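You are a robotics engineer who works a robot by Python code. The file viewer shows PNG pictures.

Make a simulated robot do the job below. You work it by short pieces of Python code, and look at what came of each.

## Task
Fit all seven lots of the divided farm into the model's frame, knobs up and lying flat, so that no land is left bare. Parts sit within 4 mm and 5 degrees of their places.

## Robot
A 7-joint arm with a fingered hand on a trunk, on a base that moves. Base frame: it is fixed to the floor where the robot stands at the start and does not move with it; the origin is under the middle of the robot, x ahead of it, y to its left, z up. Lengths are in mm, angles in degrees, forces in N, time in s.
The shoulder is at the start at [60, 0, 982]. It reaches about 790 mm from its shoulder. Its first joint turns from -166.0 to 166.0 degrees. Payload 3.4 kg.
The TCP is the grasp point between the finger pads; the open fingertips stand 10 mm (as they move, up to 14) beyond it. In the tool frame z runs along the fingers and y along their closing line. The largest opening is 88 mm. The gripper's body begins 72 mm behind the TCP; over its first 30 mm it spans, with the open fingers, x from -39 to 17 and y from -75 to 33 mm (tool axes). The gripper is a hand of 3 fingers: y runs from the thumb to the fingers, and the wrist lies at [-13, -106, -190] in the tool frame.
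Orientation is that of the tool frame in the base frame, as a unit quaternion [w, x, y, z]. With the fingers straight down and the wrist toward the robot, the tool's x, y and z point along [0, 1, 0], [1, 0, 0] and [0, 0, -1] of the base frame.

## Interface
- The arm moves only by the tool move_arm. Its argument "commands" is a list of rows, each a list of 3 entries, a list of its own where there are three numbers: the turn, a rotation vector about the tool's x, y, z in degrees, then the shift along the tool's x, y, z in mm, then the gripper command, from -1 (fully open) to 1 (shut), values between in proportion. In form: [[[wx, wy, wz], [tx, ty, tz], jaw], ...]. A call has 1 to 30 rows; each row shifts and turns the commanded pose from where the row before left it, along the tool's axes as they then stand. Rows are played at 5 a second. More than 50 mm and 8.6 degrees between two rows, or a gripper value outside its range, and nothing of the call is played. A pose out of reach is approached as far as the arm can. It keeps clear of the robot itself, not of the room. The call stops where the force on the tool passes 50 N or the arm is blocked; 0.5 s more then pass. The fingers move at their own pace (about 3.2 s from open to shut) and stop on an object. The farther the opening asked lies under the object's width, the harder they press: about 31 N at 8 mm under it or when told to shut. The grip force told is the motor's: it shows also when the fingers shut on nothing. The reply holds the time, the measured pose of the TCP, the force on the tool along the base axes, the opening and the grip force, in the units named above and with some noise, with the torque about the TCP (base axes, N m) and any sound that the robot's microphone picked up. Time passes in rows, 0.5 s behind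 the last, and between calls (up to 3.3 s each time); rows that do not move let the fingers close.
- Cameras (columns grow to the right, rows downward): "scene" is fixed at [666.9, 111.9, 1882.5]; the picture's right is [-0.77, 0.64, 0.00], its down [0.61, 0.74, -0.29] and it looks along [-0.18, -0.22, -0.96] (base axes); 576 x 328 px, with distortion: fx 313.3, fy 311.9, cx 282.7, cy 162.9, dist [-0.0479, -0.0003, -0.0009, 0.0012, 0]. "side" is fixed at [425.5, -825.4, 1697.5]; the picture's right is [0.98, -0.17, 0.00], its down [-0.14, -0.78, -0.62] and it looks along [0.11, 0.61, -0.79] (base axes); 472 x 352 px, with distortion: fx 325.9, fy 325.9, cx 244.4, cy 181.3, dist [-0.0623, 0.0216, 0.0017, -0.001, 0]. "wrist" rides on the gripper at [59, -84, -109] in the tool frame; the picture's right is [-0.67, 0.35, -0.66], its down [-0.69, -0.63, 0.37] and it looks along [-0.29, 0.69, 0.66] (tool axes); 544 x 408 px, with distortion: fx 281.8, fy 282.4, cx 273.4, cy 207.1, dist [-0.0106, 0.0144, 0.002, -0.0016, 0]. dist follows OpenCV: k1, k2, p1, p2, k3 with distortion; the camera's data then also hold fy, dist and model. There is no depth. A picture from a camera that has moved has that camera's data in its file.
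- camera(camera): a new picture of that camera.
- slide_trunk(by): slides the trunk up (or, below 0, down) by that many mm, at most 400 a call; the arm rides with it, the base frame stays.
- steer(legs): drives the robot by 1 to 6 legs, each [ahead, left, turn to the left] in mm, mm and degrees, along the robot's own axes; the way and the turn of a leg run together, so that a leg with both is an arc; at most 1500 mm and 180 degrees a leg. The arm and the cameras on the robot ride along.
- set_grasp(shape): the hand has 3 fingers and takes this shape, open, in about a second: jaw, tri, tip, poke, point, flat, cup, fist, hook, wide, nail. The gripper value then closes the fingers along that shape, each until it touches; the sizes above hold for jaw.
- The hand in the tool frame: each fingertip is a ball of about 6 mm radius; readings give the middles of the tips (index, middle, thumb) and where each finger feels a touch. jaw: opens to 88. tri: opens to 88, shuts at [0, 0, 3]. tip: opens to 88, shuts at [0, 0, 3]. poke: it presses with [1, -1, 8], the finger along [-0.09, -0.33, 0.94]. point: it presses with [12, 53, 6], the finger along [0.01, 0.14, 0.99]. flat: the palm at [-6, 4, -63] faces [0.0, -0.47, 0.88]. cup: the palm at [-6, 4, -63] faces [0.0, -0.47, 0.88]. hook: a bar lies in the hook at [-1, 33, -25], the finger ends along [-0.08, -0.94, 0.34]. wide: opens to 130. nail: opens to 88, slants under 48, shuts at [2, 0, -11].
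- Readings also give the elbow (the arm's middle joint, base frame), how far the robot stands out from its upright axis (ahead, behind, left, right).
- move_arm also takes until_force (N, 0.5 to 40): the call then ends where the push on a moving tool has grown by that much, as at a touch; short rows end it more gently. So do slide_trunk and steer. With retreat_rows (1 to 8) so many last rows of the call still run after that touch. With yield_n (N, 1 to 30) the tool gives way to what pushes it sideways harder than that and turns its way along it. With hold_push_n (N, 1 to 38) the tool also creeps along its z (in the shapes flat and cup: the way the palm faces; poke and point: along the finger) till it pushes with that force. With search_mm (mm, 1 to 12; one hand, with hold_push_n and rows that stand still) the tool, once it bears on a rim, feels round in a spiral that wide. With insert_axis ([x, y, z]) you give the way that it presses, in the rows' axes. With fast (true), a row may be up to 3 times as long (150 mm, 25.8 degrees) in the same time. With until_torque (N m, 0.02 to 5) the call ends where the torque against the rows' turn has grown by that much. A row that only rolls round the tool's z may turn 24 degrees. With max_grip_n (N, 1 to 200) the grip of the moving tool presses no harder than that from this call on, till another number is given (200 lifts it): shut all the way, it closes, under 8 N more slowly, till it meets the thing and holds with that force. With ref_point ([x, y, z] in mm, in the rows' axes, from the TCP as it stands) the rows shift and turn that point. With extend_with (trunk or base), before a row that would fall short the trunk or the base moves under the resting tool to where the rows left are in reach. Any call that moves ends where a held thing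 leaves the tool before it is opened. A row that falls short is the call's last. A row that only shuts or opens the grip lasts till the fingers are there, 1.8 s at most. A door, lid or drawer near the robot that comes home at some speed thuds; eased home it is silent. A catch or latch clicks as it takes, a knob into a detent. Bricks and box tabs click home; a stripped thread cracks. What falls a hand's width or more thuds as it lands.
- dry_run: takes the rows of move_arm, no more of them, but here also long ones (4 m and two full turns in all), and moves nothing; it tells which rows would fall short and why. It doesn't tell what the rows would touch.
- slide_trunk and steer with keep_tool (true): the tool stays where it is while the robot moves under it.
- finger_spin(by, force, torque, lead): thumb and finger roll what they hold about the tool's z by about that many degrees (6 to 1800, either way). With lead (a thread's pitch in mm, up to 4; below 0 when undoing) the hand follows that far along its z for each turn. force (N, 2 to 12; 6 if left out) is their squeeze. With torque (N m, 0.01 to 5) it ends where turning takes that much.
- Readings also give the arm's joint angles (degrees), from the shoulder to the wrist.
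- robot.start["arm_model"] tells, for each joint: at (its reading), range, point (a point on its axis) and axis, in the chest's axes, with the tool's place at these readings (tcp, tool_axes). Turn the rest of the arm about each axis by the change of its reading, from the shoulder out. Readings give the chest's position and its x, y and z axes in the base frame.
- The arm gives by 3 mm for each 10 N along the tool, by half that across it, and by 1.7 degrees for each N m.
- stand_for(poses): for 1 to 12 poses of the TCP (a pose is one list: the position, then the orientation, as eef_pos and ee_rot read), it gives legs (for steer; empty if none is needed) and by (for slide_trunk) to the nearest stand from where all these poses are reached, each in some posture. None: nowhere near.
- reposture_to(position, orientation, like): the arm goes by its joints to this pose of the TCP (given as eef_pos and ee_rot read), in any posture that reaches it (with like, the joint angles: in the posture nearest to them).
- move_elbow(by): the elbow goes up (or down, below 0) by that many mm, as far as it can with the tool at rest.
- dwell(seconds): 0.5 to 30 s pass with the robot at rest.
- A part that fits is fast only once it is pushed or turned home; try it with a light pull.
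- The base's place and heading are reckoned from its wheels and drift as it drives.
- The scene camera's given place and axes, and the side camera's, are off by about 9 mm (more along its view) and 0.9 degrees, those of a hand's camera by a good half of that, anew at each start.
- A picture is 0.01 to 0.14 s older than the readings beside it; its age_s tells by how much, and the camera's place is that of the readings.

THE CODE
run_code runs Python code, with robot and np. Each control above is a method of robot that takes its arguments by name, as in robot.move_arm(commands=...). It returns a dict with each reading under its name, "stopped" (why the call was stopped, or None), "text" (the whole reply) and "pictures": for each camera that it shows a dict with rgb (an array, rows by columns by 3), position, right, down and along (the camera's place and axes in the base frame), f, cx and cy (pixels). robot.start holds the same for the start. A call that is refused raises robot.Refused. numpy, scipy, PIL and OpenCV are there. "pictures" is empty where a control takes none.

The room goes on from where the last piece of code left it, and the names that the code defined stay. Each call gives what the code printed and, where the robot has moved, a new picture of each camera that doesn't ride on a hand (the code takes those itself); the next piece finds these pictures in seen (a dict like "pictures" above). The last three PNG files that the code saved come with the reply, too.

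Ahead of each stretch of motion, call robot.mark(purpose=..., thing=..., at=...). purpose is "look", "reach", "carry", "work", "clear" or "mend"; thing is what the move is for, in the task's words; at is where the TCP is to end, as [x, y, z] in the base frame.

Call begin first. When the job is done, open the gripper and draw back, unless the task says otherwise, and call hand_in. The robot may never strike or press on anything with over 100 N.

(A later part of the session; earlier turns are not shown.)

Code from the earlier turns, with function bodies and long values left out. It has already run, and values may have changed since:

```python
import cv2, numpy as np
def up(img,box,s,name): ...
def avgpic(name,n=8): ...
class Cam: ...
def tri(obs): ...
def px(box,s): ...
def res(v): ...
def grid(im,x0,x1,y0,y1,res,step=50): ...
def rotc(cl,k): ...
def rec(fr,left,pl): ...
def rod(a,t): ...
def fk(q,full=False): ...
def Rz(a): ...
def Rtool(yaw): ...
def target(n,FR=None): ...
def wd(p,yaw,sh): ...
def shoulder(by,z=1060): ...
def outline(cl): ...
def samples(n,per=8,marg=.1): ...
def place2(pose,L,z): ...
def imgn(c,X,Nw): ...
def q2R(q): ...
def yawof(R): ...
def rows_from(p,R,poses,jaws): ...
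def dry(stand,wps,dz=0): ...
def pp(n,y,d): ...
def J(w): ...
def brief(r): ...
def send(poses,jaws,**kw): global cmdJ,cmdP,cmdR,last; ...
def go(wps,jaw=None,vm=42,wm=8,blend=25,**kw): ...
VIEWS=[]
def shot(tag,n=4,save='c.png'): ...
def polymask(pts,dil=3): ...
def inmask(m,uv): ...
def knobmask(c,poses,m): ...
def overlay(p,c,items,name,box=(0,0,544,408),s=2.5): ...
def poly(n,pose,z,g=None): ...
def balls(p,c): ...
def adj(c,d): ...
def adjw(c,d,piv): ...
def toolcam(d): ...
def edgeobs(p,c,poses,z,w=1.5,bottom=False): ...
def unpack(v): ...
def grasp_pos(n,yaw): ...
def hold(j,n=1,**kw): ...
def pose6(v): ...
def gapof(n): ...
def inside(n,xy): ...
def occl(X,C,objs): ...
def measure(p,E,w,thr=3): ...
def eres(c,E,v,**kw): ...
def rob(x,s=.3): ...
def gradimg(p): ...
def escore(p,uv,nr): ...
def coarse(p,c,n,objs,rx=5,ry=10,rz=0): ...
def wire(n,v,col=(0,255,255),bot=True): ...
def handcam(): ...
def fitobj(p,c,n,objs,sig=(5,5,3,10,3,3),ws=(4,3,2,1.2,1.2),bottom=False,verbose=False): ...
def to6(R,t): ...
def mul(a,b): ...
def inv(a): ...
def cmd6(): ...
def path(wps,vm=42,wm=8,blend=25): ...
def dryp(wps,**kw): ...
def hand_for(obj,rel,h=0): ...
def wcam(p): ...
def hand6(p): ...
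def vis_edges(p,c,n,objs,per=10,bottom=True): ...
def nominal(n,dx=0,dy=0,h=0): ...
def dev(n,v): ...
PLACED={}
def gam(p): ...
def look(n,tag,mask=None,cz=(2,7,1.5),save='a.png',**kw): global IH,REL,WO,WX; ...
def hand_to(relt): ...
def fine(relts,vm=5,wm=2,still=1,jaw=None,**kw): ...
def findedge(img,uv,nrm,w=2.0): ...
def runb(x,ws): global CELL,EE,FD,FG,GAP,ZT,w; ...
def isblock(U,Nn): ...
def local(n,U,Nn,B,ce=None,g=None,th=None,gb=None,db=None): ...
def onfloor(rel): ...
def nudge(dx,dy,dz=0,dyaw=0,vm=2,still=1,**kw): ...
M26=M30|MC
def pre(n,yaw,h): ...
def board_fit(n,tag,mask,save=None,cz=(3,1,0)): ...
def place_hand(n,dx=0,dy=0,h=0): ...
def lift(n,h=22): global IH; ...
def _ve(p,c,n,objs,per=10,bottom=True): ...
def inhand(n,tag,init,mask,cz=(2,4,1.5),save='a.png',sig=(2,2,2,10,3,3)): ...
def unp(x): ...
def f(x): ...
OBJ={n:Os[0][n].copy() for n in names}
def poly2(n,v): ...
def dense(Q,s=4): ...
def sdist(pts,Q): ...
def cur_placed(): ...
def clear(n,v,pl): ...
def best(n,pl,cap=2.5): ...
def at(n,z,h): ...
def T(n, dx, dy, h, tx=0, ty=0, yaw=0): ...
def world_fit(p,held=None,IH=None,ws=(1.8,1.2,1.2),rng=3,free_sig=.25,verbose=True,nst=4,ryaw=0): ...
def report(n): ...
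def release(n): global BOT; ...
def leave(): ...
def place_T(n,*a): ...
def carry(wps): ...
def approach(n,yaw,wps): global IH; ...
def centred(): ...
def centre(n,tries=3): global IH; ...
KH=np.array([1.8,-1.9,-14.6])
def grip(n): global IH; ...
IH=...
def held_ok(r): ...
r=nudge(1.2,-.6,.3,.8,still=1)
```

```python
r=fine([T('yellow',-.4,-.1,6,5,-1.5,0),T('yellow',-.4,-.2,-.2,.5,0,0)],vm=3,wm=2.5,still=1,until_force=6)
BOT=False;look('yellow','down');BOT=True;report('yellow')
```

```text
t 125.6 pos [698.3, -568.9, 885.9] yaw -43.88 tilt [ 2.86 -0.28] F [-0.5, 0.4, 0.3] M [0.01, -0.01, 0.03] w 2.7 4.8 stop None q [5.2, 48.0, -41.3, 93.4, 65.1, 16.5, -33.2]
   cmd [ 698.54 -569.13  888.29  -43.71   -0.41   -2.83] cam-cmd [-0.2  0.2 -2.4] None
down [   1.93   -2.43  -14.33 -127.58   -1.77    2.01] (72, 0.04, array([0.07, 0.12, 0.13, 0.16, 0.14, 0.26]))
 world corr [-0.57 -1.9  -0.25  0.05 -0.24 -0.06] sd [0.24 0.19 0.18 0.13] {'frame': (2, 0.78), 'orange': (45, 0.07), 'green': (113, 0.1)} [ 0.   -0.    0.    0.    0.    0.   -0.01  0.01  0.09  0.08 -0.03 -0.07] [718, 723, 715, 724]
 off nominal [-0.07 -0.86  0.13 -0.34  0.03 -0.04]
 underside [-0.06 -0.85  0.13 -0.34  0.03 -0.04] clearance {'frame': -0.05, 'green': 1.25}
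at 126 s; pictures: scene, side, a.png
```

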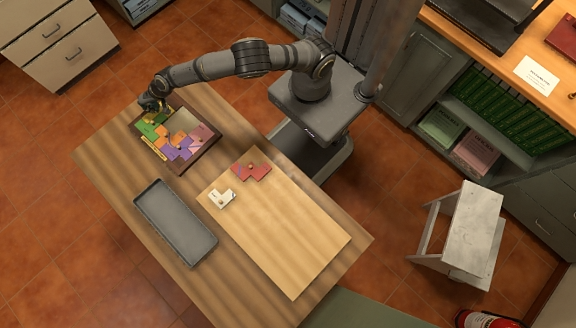

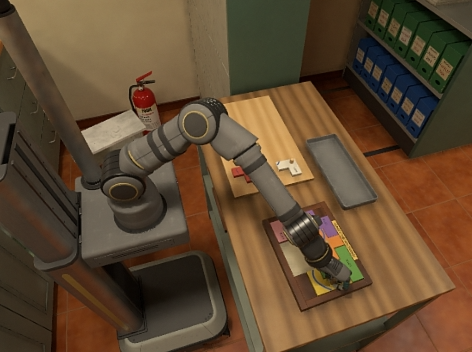

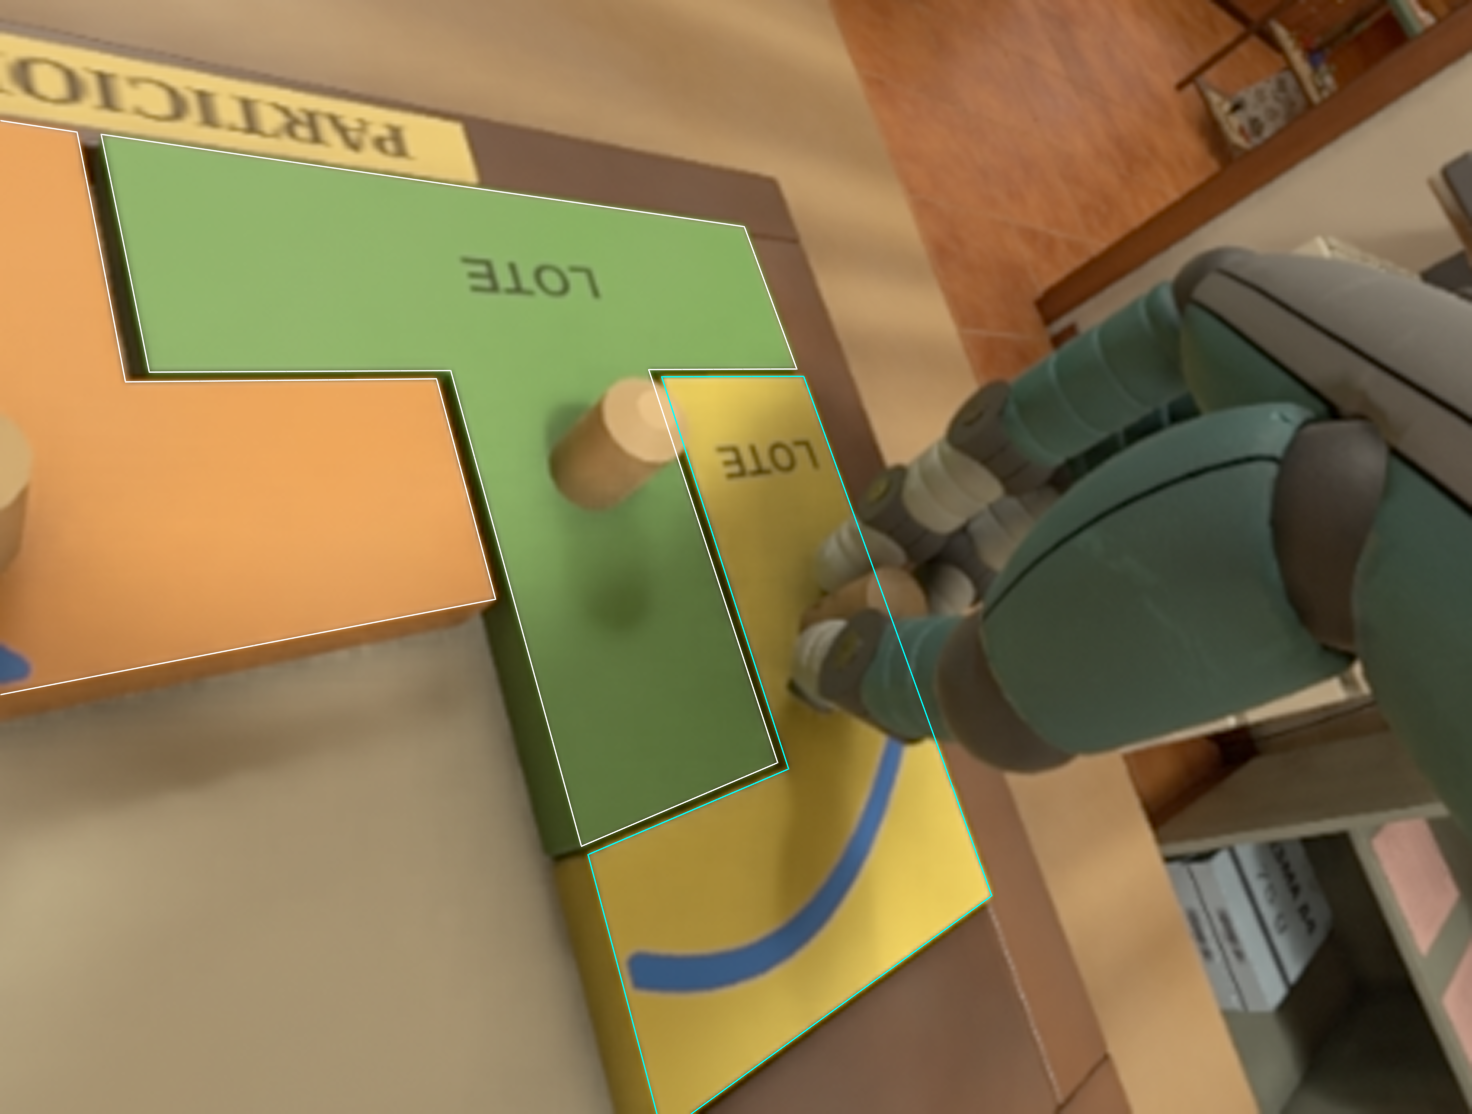

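```python
release('yellow')
def approach(n,yaw,wps):
    global IH
    robot.mark(purpose='reach',thing=n+' lot',at=pre(n,yaw,0)[:3].tolist())
    ps=path(wps,blend=30);ps+=[ps[-1]];r=send(ps,[J(28)]*len(ps))
    if r['stopped']:return False
    IH=board_fit(n,'pre_'+n,M26,cz=(4.5,1,0))
    g=cmd6();g[:3]+=pose6(g)[0]@(IH[:3]-KH)
    ps=path([g],12);ps+=[ps[-1]]*2;r=send(ps,[J(28)]*len(ps))
    IH=board_fit(n,'at_'+n,M26,'c.png',cz=(4.5,1,0));return not r['stopped'] and np.abs(IH[:3]-KH).max()<3.5
wps=[leave(),pre('red',-15,55),pre('red',-15,20)]
if dryp(wps+[pre('red',-15,0)],blend=30) and approach('red',-15,wps) and centre('red') and grip('red'):print('ok')
```

```text
t 127.0 pos [698.2, -568.8, 885.6] yaw -43.88 tilt [ 2.8  -0.43] F [-0.2, 0.4, 0.1] M [0.02, -0.01, 0.0] w 26.7 0.0 stop None q [5.2, 48.0, -41.3, 93.5, 65.1, 16.5, -33.2]
released [   1.91   -2.45  -13.98 -127.56   -1.58    2.15] (61, 0.03, array([0.07, 0.12, 0.13, 0.16, 0.18, 0.27]))
 world corr [-0.5  -2.25 -0.08  0.02 -0.19  0.02] sd [0.18 0.16 0.16 0.11] {'frame': (14, 0.3), 'orange': (46, 0.08), 'green': (109, 0.12)} [ 0.   -0.    0.    0.   -0.    0.    0.05 -0.    0.07  0.16 -0.02 -0.09] [746, 703, 459, 482]
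 off nominal [ 0.14 -0.51  0.08 -0.34  0.13 -0.11]
 world corr [-0.52 -2.23 -0.07  0.07 -0.19  0.01] sd [0.29 0.24 0.12 0.15] {'frame': (14, 0.27), 'orange': (46, 0.07), 'green': (109, 0.11), 'yellow': (58, 0.07)} [ 0.    0.   -0.    0.    0.    0.    0.12 -0.06  0.04  0.19 -0.07 -0.14 -0.   -0.02 -0.04] [991, 1028, 677, 829]
purple [ 0.36  0.02 -0.   -0.1  -0.    0.  ]
pink [-0.78  0.53  0.   -0.13 -0.    0.  ]
orange [ 0.37  0.99  0.   -0.12 -0.    0.  ]
green [ 0.59 -0.27  0.   -0.03 -0.    0.  ]
yellow [ 0.14 -0.6   0.   -0.38 -0.    0.  ]
14 every row is in reach
t 131.2 pos [557.3, -186.2, 907.4] yaw -15.11 tilt [0.18 0.14] F [-0.2, -0.9, 0.3] M [0.01, 0.0, 0.01] w 27.9 0.1 stop None q [-98.6, 34.0, -83.0, 141.1, 52.7, 9.5, -2.9]
pre_red exp [  1.82  -0.01 -32.92  21.46] got [  1.31  -1.58 -32.82  21.42  -0.16   0.02] (65, 0.11, array([0.17, 0.07, 0.25, 0.09, 0.18, 0.14]))
t 132.5 pos [556.6, -184.5, 889.3] yaw -15.11 tilt [0.18 0.14] F [0.7, -0.4, 0.0] M [-0.01, 0.0, 0.03] w 27.9 0.1 stop None q [-91.7, 31.7, -74.4, 141.1, 54.0, 4.3, -3.9]
at_red exp [  2.71  -1.92 -13.97  21.41] got [  1.96  -2.65 -14.87  21.39  -0.21   0.06] (58, 0.11, array([0.25, 0.07, 0.26, 0.09, 0.19, 0.13]))
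t 134.3 pos [556.6, -184.6, 889.4] yaw -15.44 tilt [0.11 0.23] F [-0.1, -1.1, -0.5] M [-0.01, -0.01, -0.01] w 5.0 4.8 stop None q [-91.8, 31.7, -74.4, 141.1, 54.0, 4.3, -3.9]
grip_red [  0.17  -3.45 -15.    21.09  -0.35   0.02] (70, 0.12, array([0.18, 0.09, 0.22, 0.11, 0.3 , 0.16]))
[[5.7, 5.2, 3.8], [-8.6, 7.4, 3.7], [0.3, -12.0, 1.8]] [[3.1, 2.6, 3.3], [-5.8, 4.4, 3.3], [-1.2, -8.1, 1.5]]
at 134 s; pictures: scene, side, a.png, c.png, b.png
```

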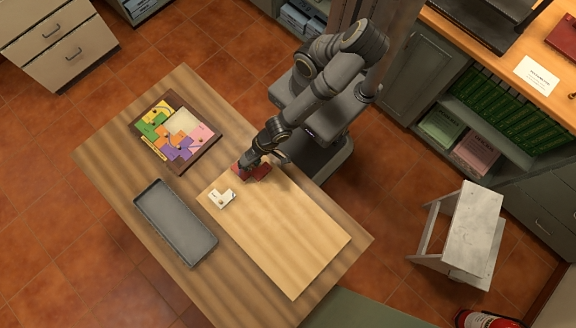

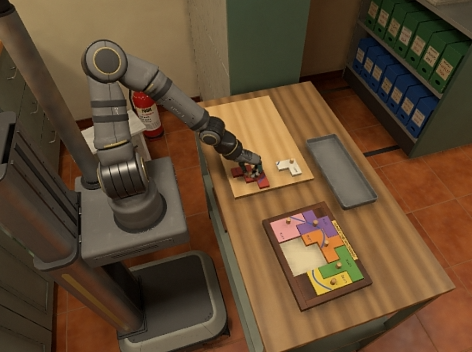

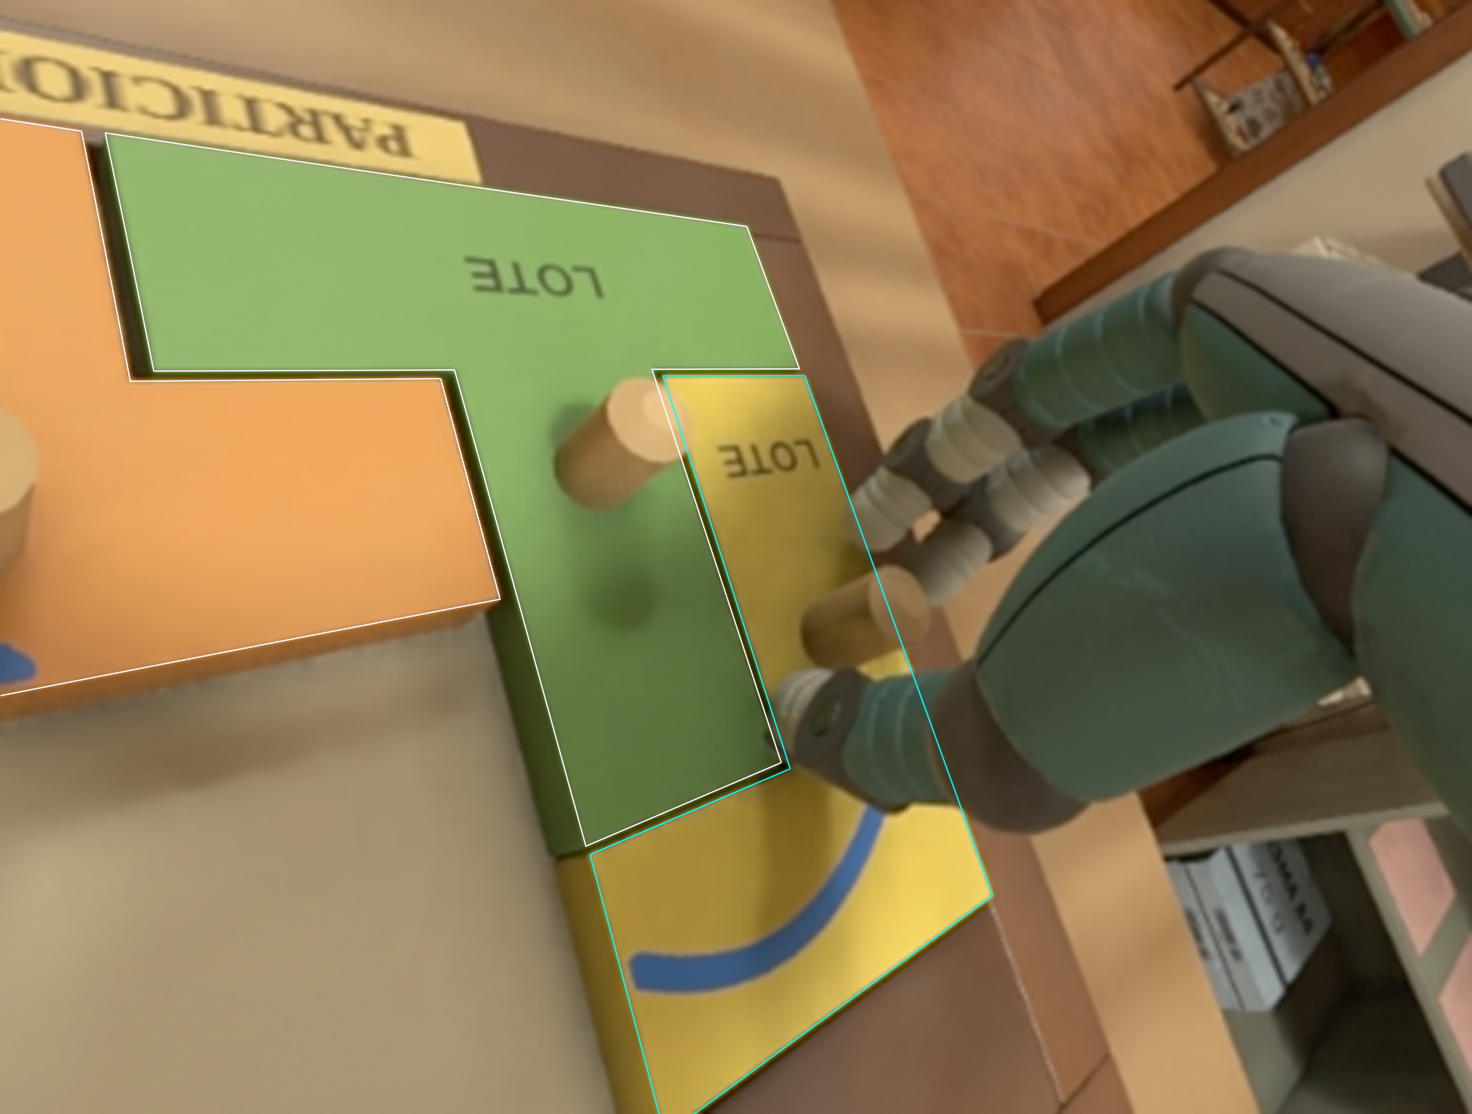

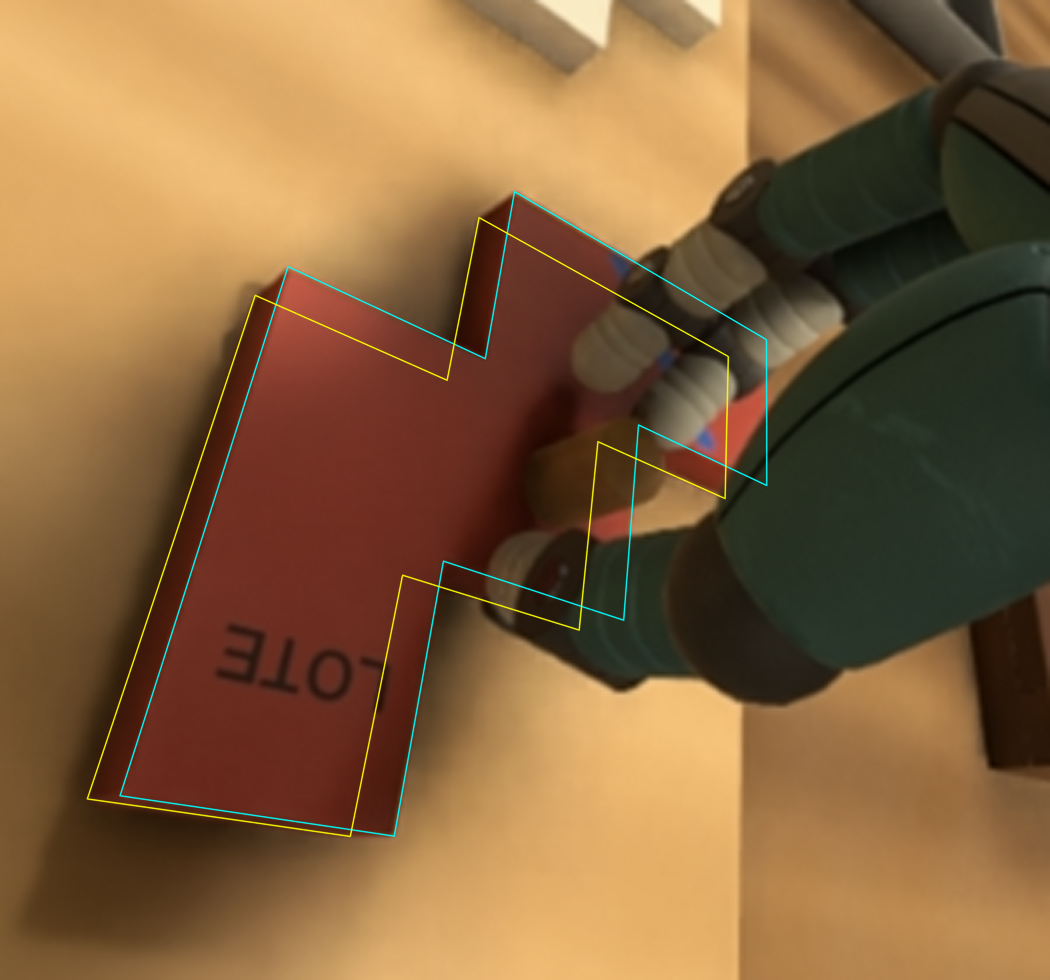

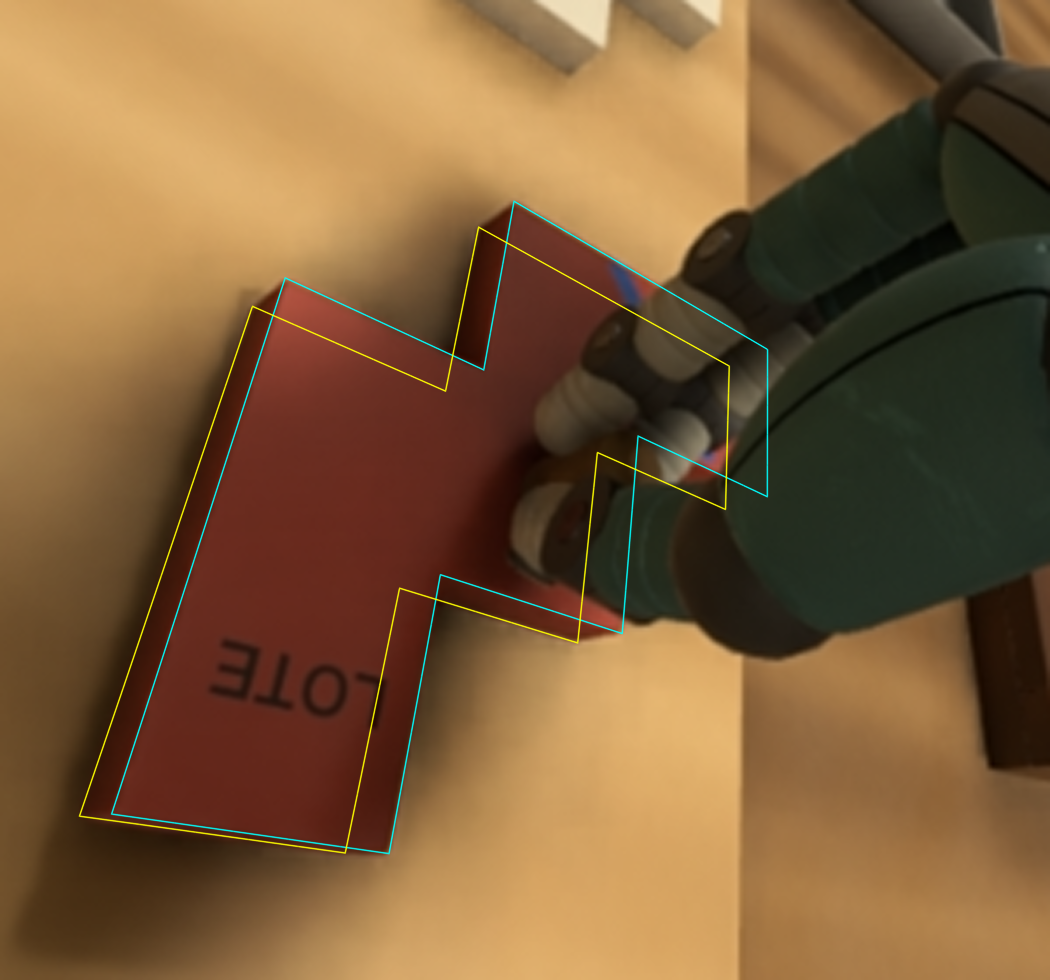

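```python
r=lift('red',15);print(r['fingertips'],r.get('touch'))
```

```text
t 135.4 pos [557.7, -185.8, 905.3] yaw -15.21 tilt [0.18 0.14] F [0.7, -1.3, 0.0] M [-0.01, -0.02, 0.02] w 5.0 5.0 stop None q [-97.9, 33.9, -81.9, 141.0, 52.7, 9.0, -2.6]
lift_red [ -0.26  -4.29 -14.76  24.09  -2.86   2.45] (115, 0.14, array([0.06, 0.05, 0.14, 0.08, 0.22, 0.14]))
[[5.7, 5.2, 3.8], [-8.8, 8.3, 3.5], [0.3, -12.0, 1.8]] [[2.0, 2.2, 2.4], [-7.5, 4.0, 4.0], [-1.1, -6.8, 2.6]]
at 135 s; pictures: scene, side, a.png
```

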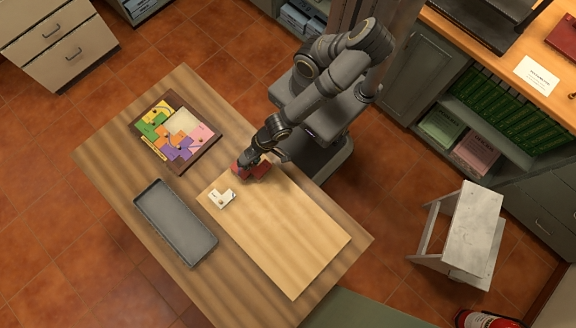

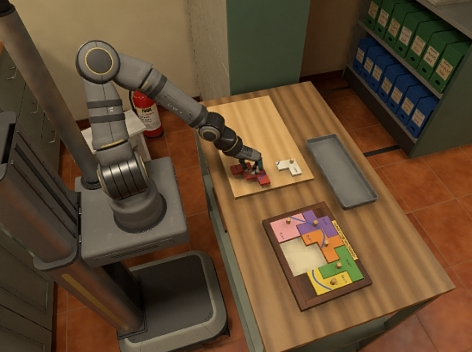

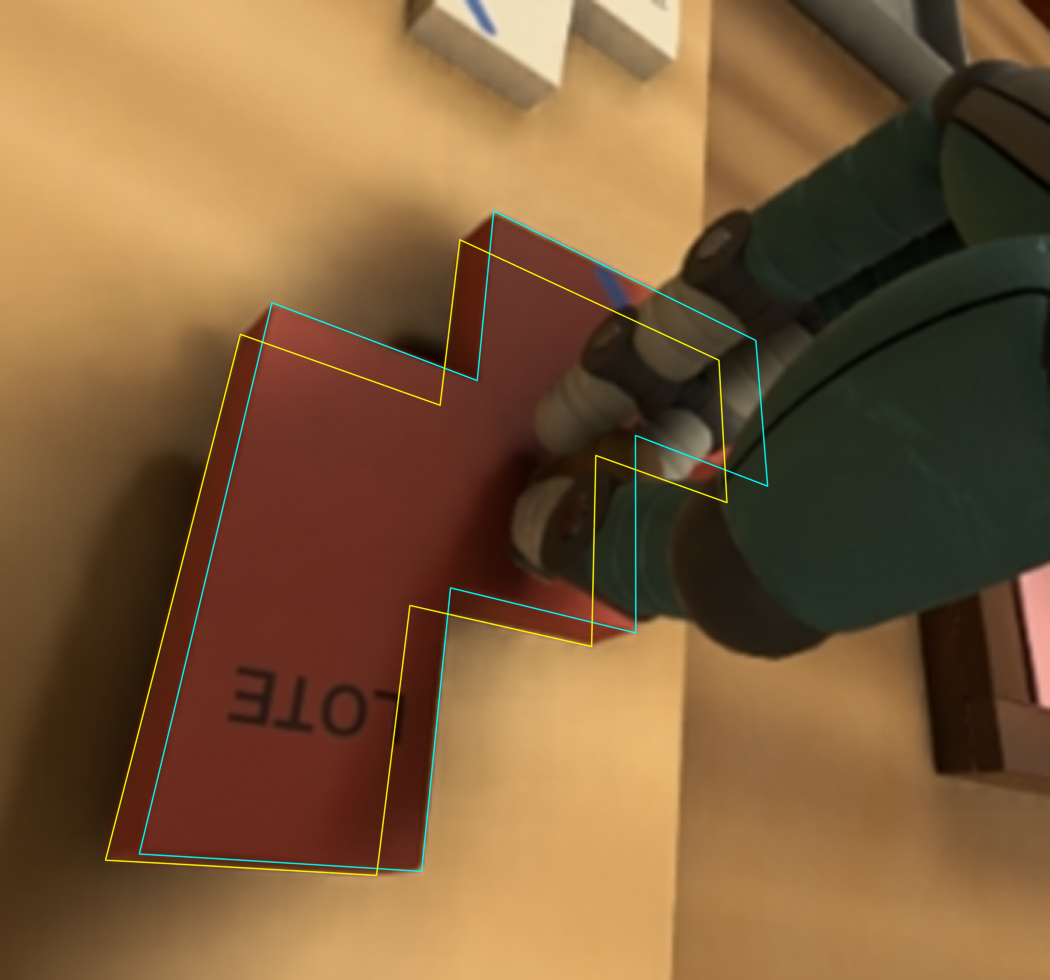

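```python
c6=cmd6();c6[2]-=15
robot.mark(purpose='mend',thing='red lot',at=c6[:3].tolist())
KH=np.array([1.9,-1.4,-14.4])
def centred():d=IH[:3]-KH;return abs(d[0])<1.3 and -.6<d[1]<.8 and -1.5<d[2]<.9
ps=path([c6],10);g=ps[-1][0]+pose6(c6)[0]@[-1.8,-2.4,0];n0=len(ps)
r=send(ps+[ps[-1]]+[(g,ps[-1][1])]*3,[1]*n0+[J(26)]*4)
OBJ['red'][3]+=2
IH=board_fit('red','at2',M26,'c.png',cz=(4.5,5,0));OBJ['red']=np.r_[mul(hand6(VIEWS[-1]),IH)[:4],0,0]
if centre('red') and grip('red'):print('ok')
```

```text
t 138.3 pos [554.5, -187.2, 888.8] yaw -15.21 tilt [0.18 0.14] F [-0.2, 1.1, -0.7] M [0.02, 0.01, -0.04] w 23.0 0.0 stop None q [-92.0, 30.9, -74.7, 141.9, 53.5, 3.6, -4.0]
at2 exp [  3.34   1.5  -14.61  23.49] got [  2.07  -1.46 -14.92  23.51  -0.31   0.08] (60, 0.1, array([0.21, 0.07, 0.24, 0.09, 0.18, 0.13]))
t 139.8 pos [554.4, -187.3, 888.8] yaw -15.21 tilt [0.18 0.14] F [0.7, 0.4, 0.1] M [0.02, 0.01, 0.0] w 4.8 3.5 stop None q [-92.0, 30.8, -74.7, 141.9, 53.5, 3.6, -4.0]
grip_red [  1.05  -1.9  -14.89  23.75  -0.55  -0.01] (71, 0.17, array([0.18, 0.09, 0.23, 0.11, 0.31, 0.16]))
[[6.7, 7.6, 4.0], [-9.8, 7.3, 4.3], [-0.7, -12.0, 3.1]] [[3.1, 4.1, 3.5], [-6.4, 3.6, 3.8], [0.2, -7.1, 3.5]]
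ok
at 140 s; pictures: scene, side, c.png, b.png
```

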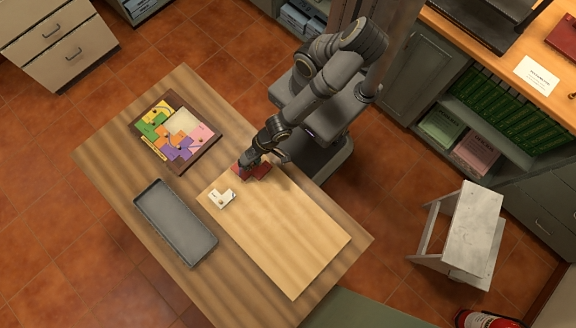

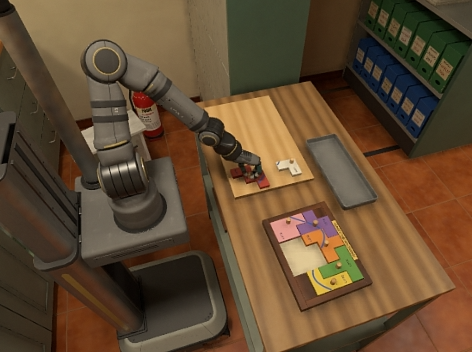

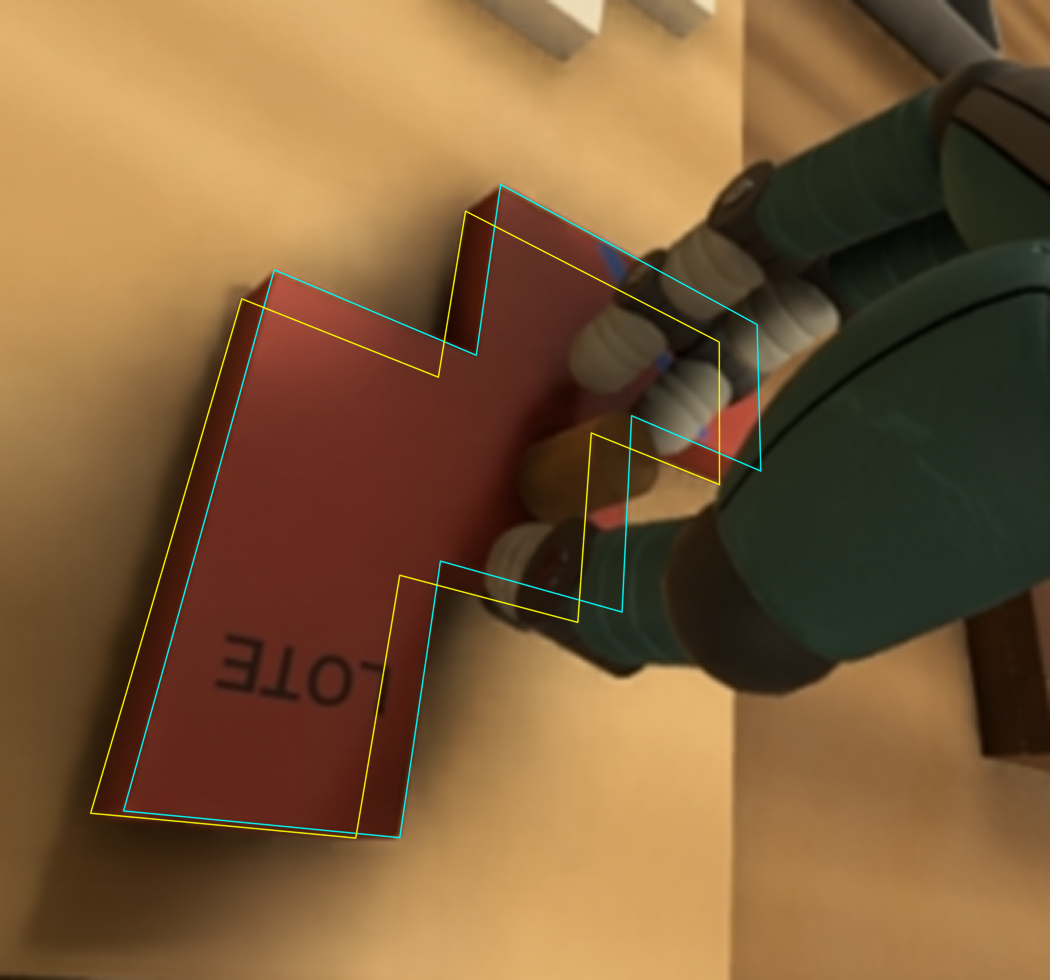

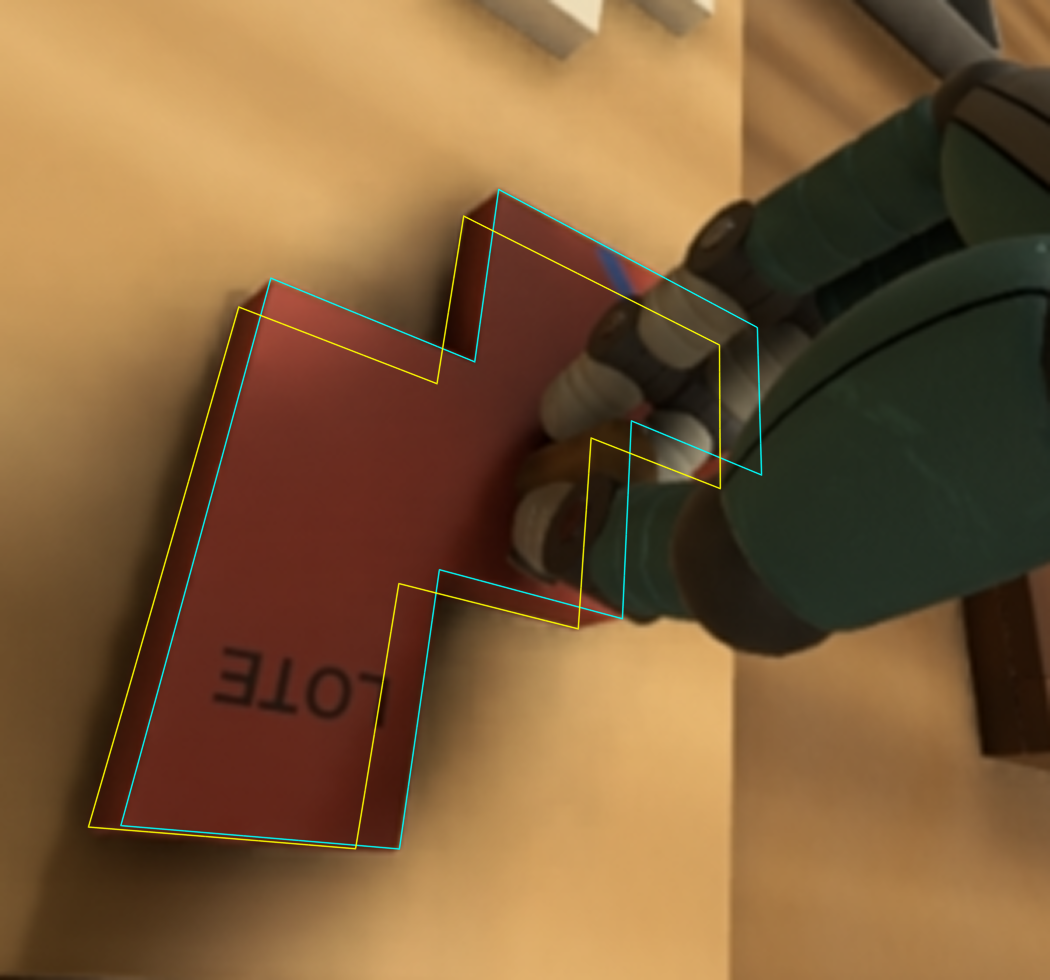

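```python
r=lift('red',25);print(r['fingertips'])
if held_ok(r):
    H=place_T('red',2,-2.5,19,-2,-6);c6=cmd6();print(H.round(1))
    wps=[np.r_[c6[:2],940,c6[3],0,0],np.r_[H[:2],940,H[3:]],H]
    if dryp(wps+[place_T('red',0,0,10,-2,-6),place_T('red',0,0,0)],vm=32,wm=7,blend=20) and carry(wps):
        look('red','hover');report('red');Z=best('red',cur_placed())
```

```text
t 141.3 pos [553.4, -186.2, 914.1] yaw -15.21 tilt [0.11 0.23] F [0.5, 0.2, -0.1] M [0.03, -0.01, 0.03] w 6.6 4.7 stop None q [-101.8, 34.8, -86.6, 141.6, 51.5, 11.3, -1.8]
lift_red [  0.34  -2.61 -14.37  22.05  -2.67   1.63] (125, 0.14, array([0.06, 0.05, 0.15, 0.07, 0.23, 0.14]))
[[4.4, 8.2, 3.3], [-9.2, 6.2, 2.4], [-0.2, -12.5, 2.0]]
[ 650.1 -475.7  905.   -13.     1.2   -8.4]
15 every row is in reach
t 145.9 pos [649.1, -474.9, 902.7] yaw -13.34 tilt [8.38 1.4 ] F [-0.2, 0.8, 0.1] M [-0.02, 0.04, 0.0] w 6.6 4.8 stop None q [59.4, 25.9, 23.2, 119.6, -58.0, -9.5, 39.3]
meas-cmd [-1.   0.8 -2.3]
hover [  0.17  -2.49 -14.26  22.36  -1.92   2.82] (127, 0.16, array([0.07, 0.05, 0.17, 0.07, 0.22, 0.15]))
 world corr [ 0.07 -2.03  0.88  0.07  0.04 -0.08] sd [0.08 0.13 0.11 0.05] {'frame': (85, 0.26), 'purple': (119, 0.19), 'pink': (66, 0.08), 'orange': (71, 0.1), 'green': (28, 0.12), 'yellow': (33, 0.08)} [-0.06  0.11  0.04 -0.08  0.    0.08  0.06 -0.04  0.08 -0.03  0.04  0.08  0.21 -0.09 -0.01] [1590, 1587, 1591, 1591]
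 off nominal [ 0.95 -1.59 16.59  0.39 -0.75 -5.08]
 underside [ 1.92 -1.73 16.64  0.39 -0.75 -5.08] clearance {'frame': 2.91, 'purple': 2.83, 'pink': 3.17, 'orange': -0.75, 'green': -0.25, 'yellow': 2.49}
 best [ 0.03  0.13 -0.1 ] {'frame': 1.15, 'purple': 1.63, 'pink': 1.38, 'orange': 1.3, 'green': 1.29, 'yellow': 1.72}
at 146 s; pictures: scene, side, a.png
```

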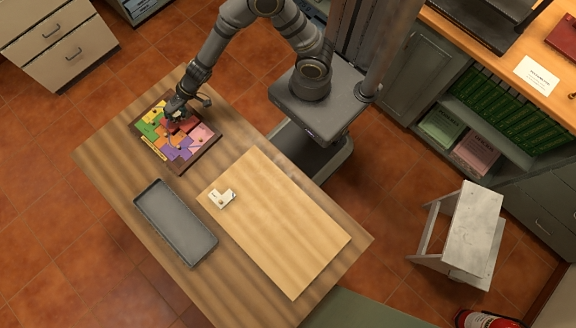

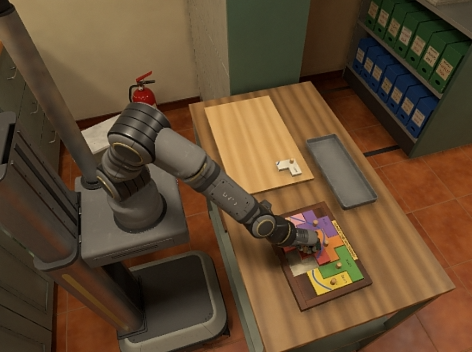

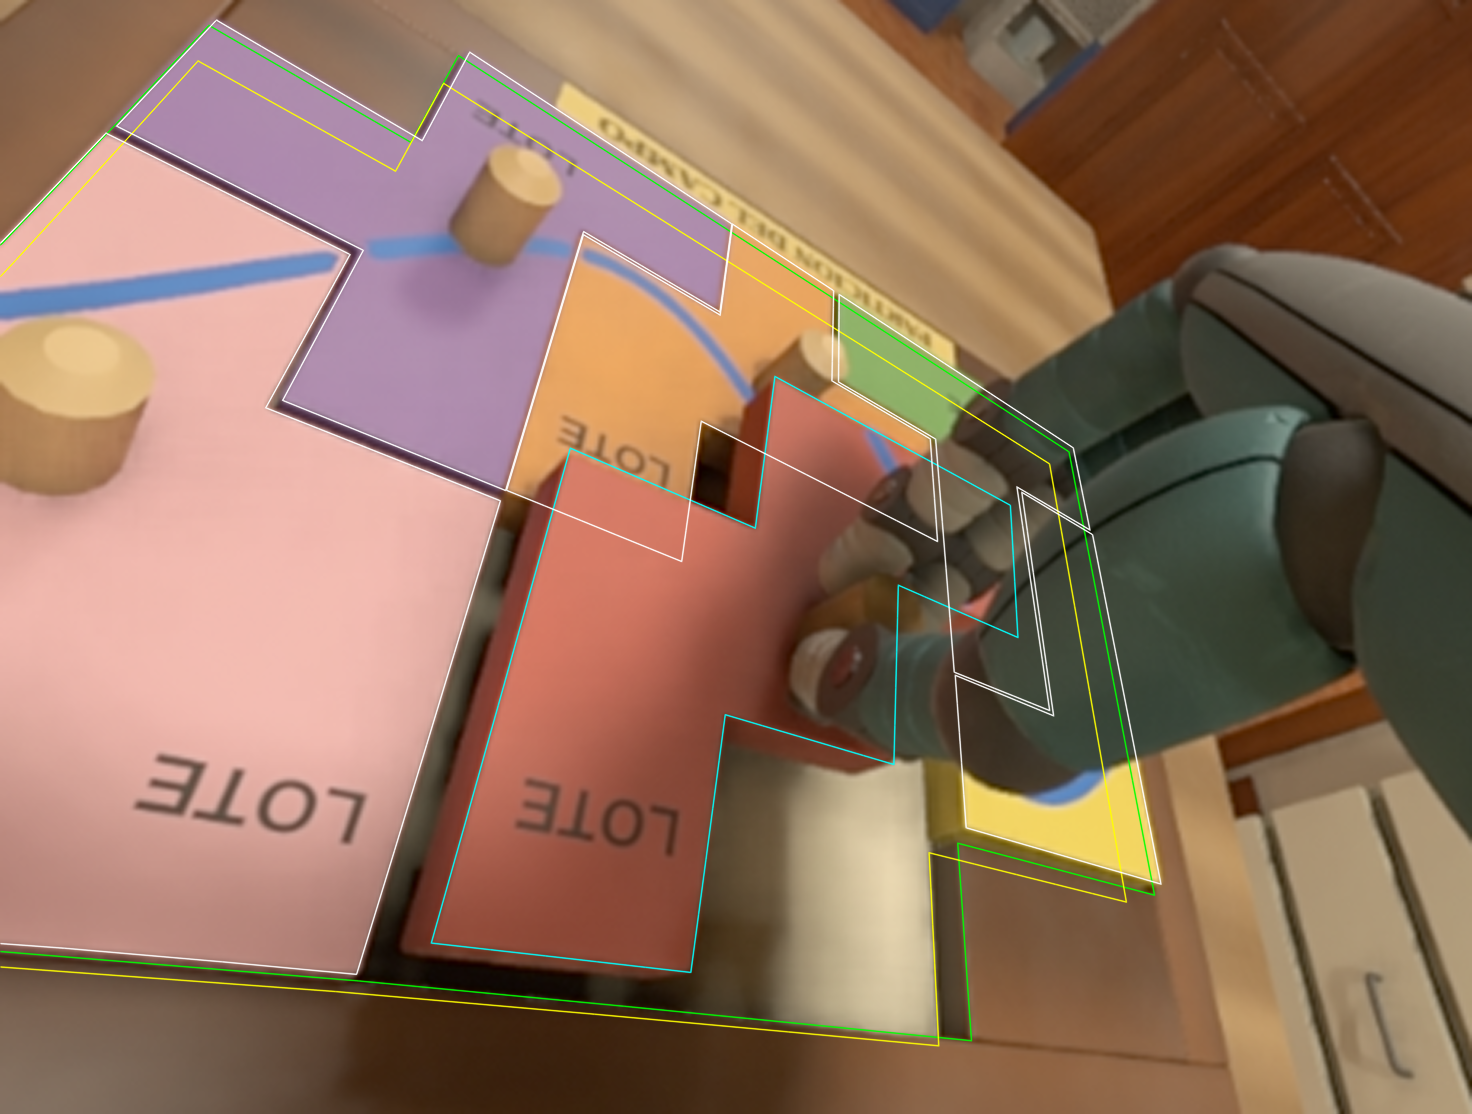

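```python
PLACED.update(cur_placed())
r=fine([T('red',1.3,-1.7,11.8,-1.5,-6),T('red',0,1.4,11.3,-1.5,-6)],vm=3,wm=3,still=1)
look('red','corner');report('red')
```

```text
t 147.2 pos [646.0, -473.6, 898.4] yaw -13.86 tilt [9.53 0.81] F [-0.3, -0.2, -0.8] M [0.0, -0.02, -0.01] w 6.6 5.6 stop None q [53.2, 25.3, 16.4, 121.4, -49.6, -13.5, 33.1]
   cmd [ 647.26 -472.6   899.61  -13.37    0.58   -9.47] cam-cmd [-1.3 -1.  -1.2] None
corner [  0.32  -2.67 -14.52  22.42  -2.5    2.5 ] (121, 0.15, array([0.07, 0.05, 0.15, 0.07, 0.21, 0.14]))
 world corr [ 0.03 -0.99  0.72 -0.02  0.02 -0.11] sd [0.07 0.13 0.11 0.06] {'frame': (76, 0.22), 'purple': (100, 0.14), 'pink': (69, 0.08), 'orange': (70, 0.11), 'green': (27, 0.12), 'yellow': (31, 0.1)} [ 0.03 -0.07  0.02  0.09  0.03 -0.    0.05  0.03  0.01 -0.03  0.01  0.05  0.17 -0.12  0.02] [1505, 1504, 1443, 1284]
 off nominal [-0.62  1.12 10.53 -0.11 -1.93 -6.22]
 underside [ 0.57  0.75 10.6  -0.11 -1.93 -6.22] clearance {'frame': 2.03, 'purple': 0.81, 'pink': 0.85, 'orange': 0.8, 'green': 2.03, 'yellow': 2.53}
at 147 s; pictures: scene, side, a.png
```

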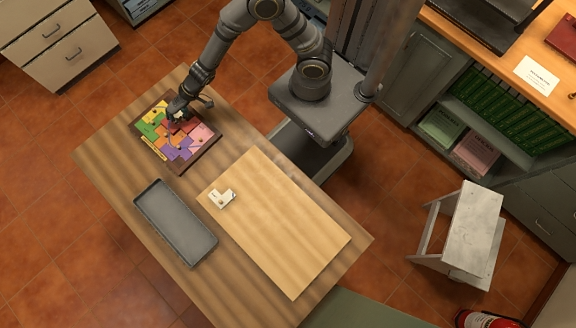

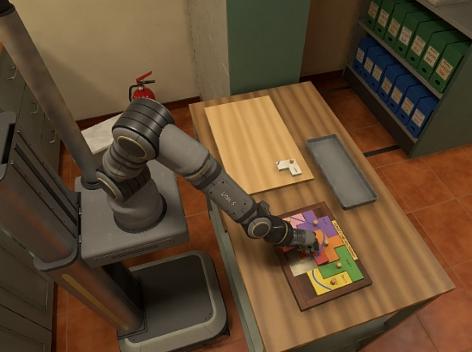

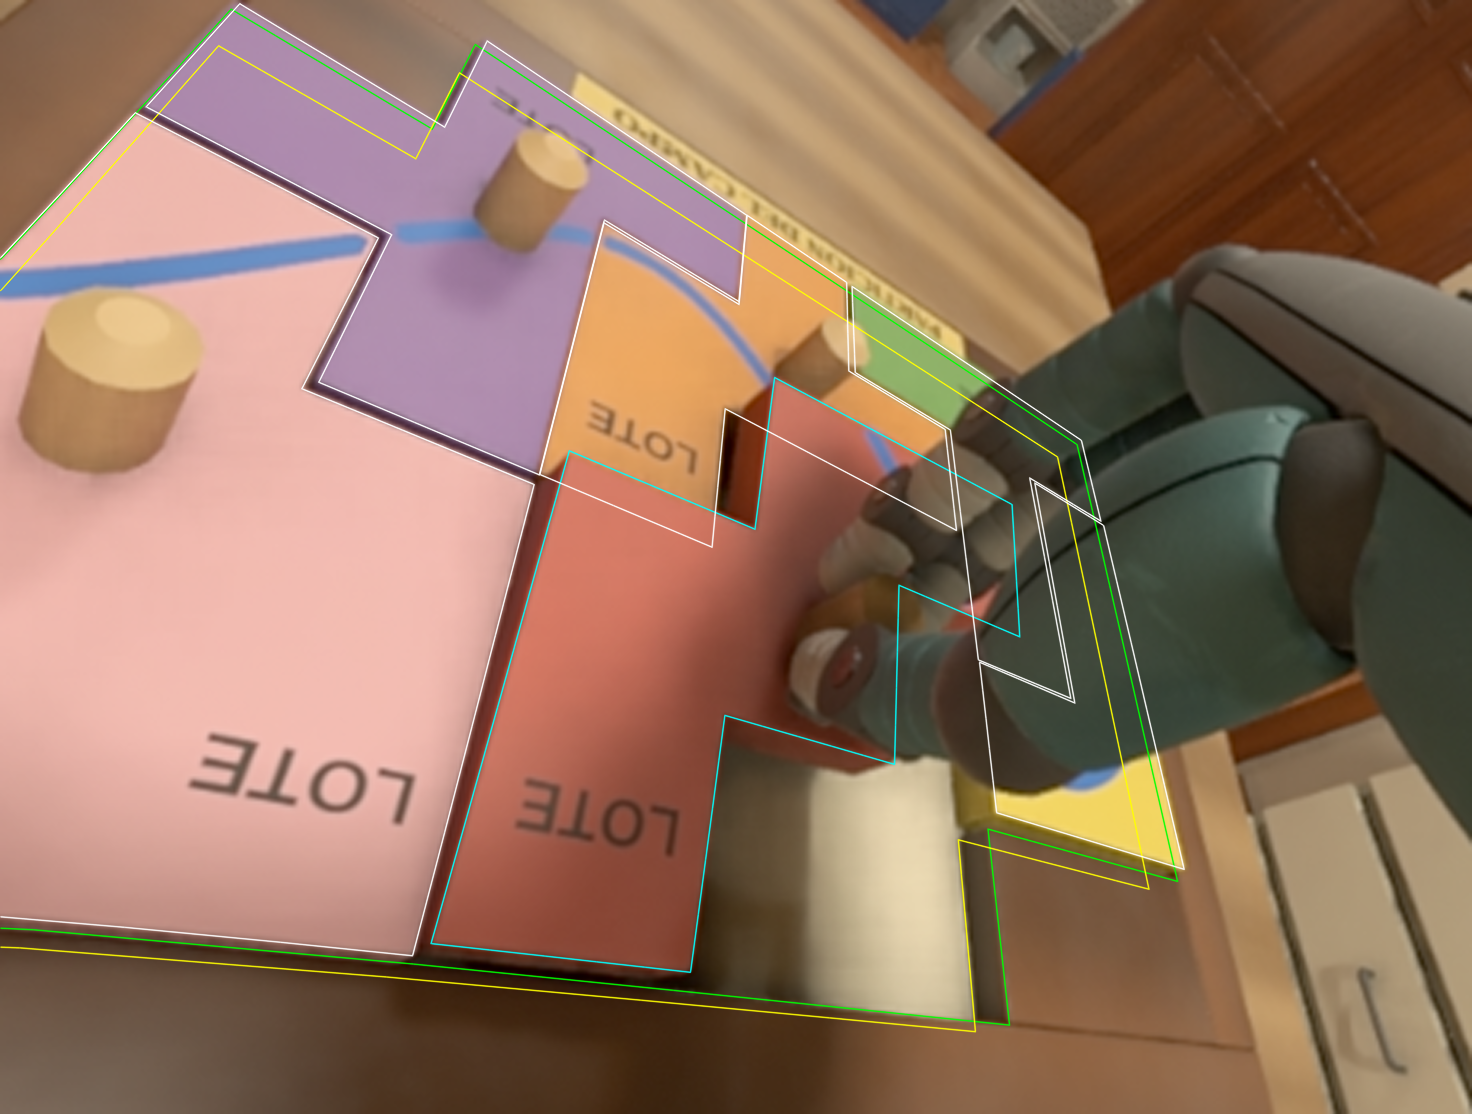

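```python
r=fine([T('red',0,.5,5.5,-1,-3.5,0),T('red',.2,.6,.3,0,0,0)],vm=3,wm=2.5,still=1,until_force=6)
BOT=False;look('red','down');BOT=True;report('red')
```

```text
t 149.3 pos [647.7, -474.2, 888.6] yaw -13.54 tilt [2.96 1.61] F [0.4, 0.2, -1.3] M [-0.03, 0.03, 0.01] w 6.6 4.8 stop None q [66.2, 30.9, 33.0, 116.2, -62.1, 0.5, 40.3]
   cmd [ 649.78 -473.28  889.57  -13.41    1.51   -3.02] cam-cmd [-2.1 -0.9 -1. ] None
down [  0.2   -1.96 -13.78  22.82  -0.62   2.83] (79, 0.11, array([0.09, 0.07, 0.16, 0.08, 0.24, 0.16]))
 world corr [ 0.33 -0.49  0.31  0.04  0.09 -0.05] sd [0.08 0.13 0.1  0.06] {'frame': (74, 0.25), 'purple': (119, 0.19), 'pink': (68, 0.09), 'orange': (80, 0.11), 'green': (28, 0.23), 'yellow': (29, 0.07)} [-0.06  0.07  0.05 -0.08  0.01  0.03  0.08  0.06  0.02  0.06 -0.02  0.02  0.06 -0.1   0.04] [1582, 1583, 1534, 1248]
 off nominal [-0.49  1.14  2.28  0.52  1.61 -0.36]
 underside [-0.42  1.45  2.28  0.52  1.61 -0.36] clearance {'frame': 0.22, 'purple': 2.16, 'pink': -0.02, 'orange': 0.22, 'green': 3.03, 'yellow': 3.36}
at 149 s; pictures: scene, side, a.png
```

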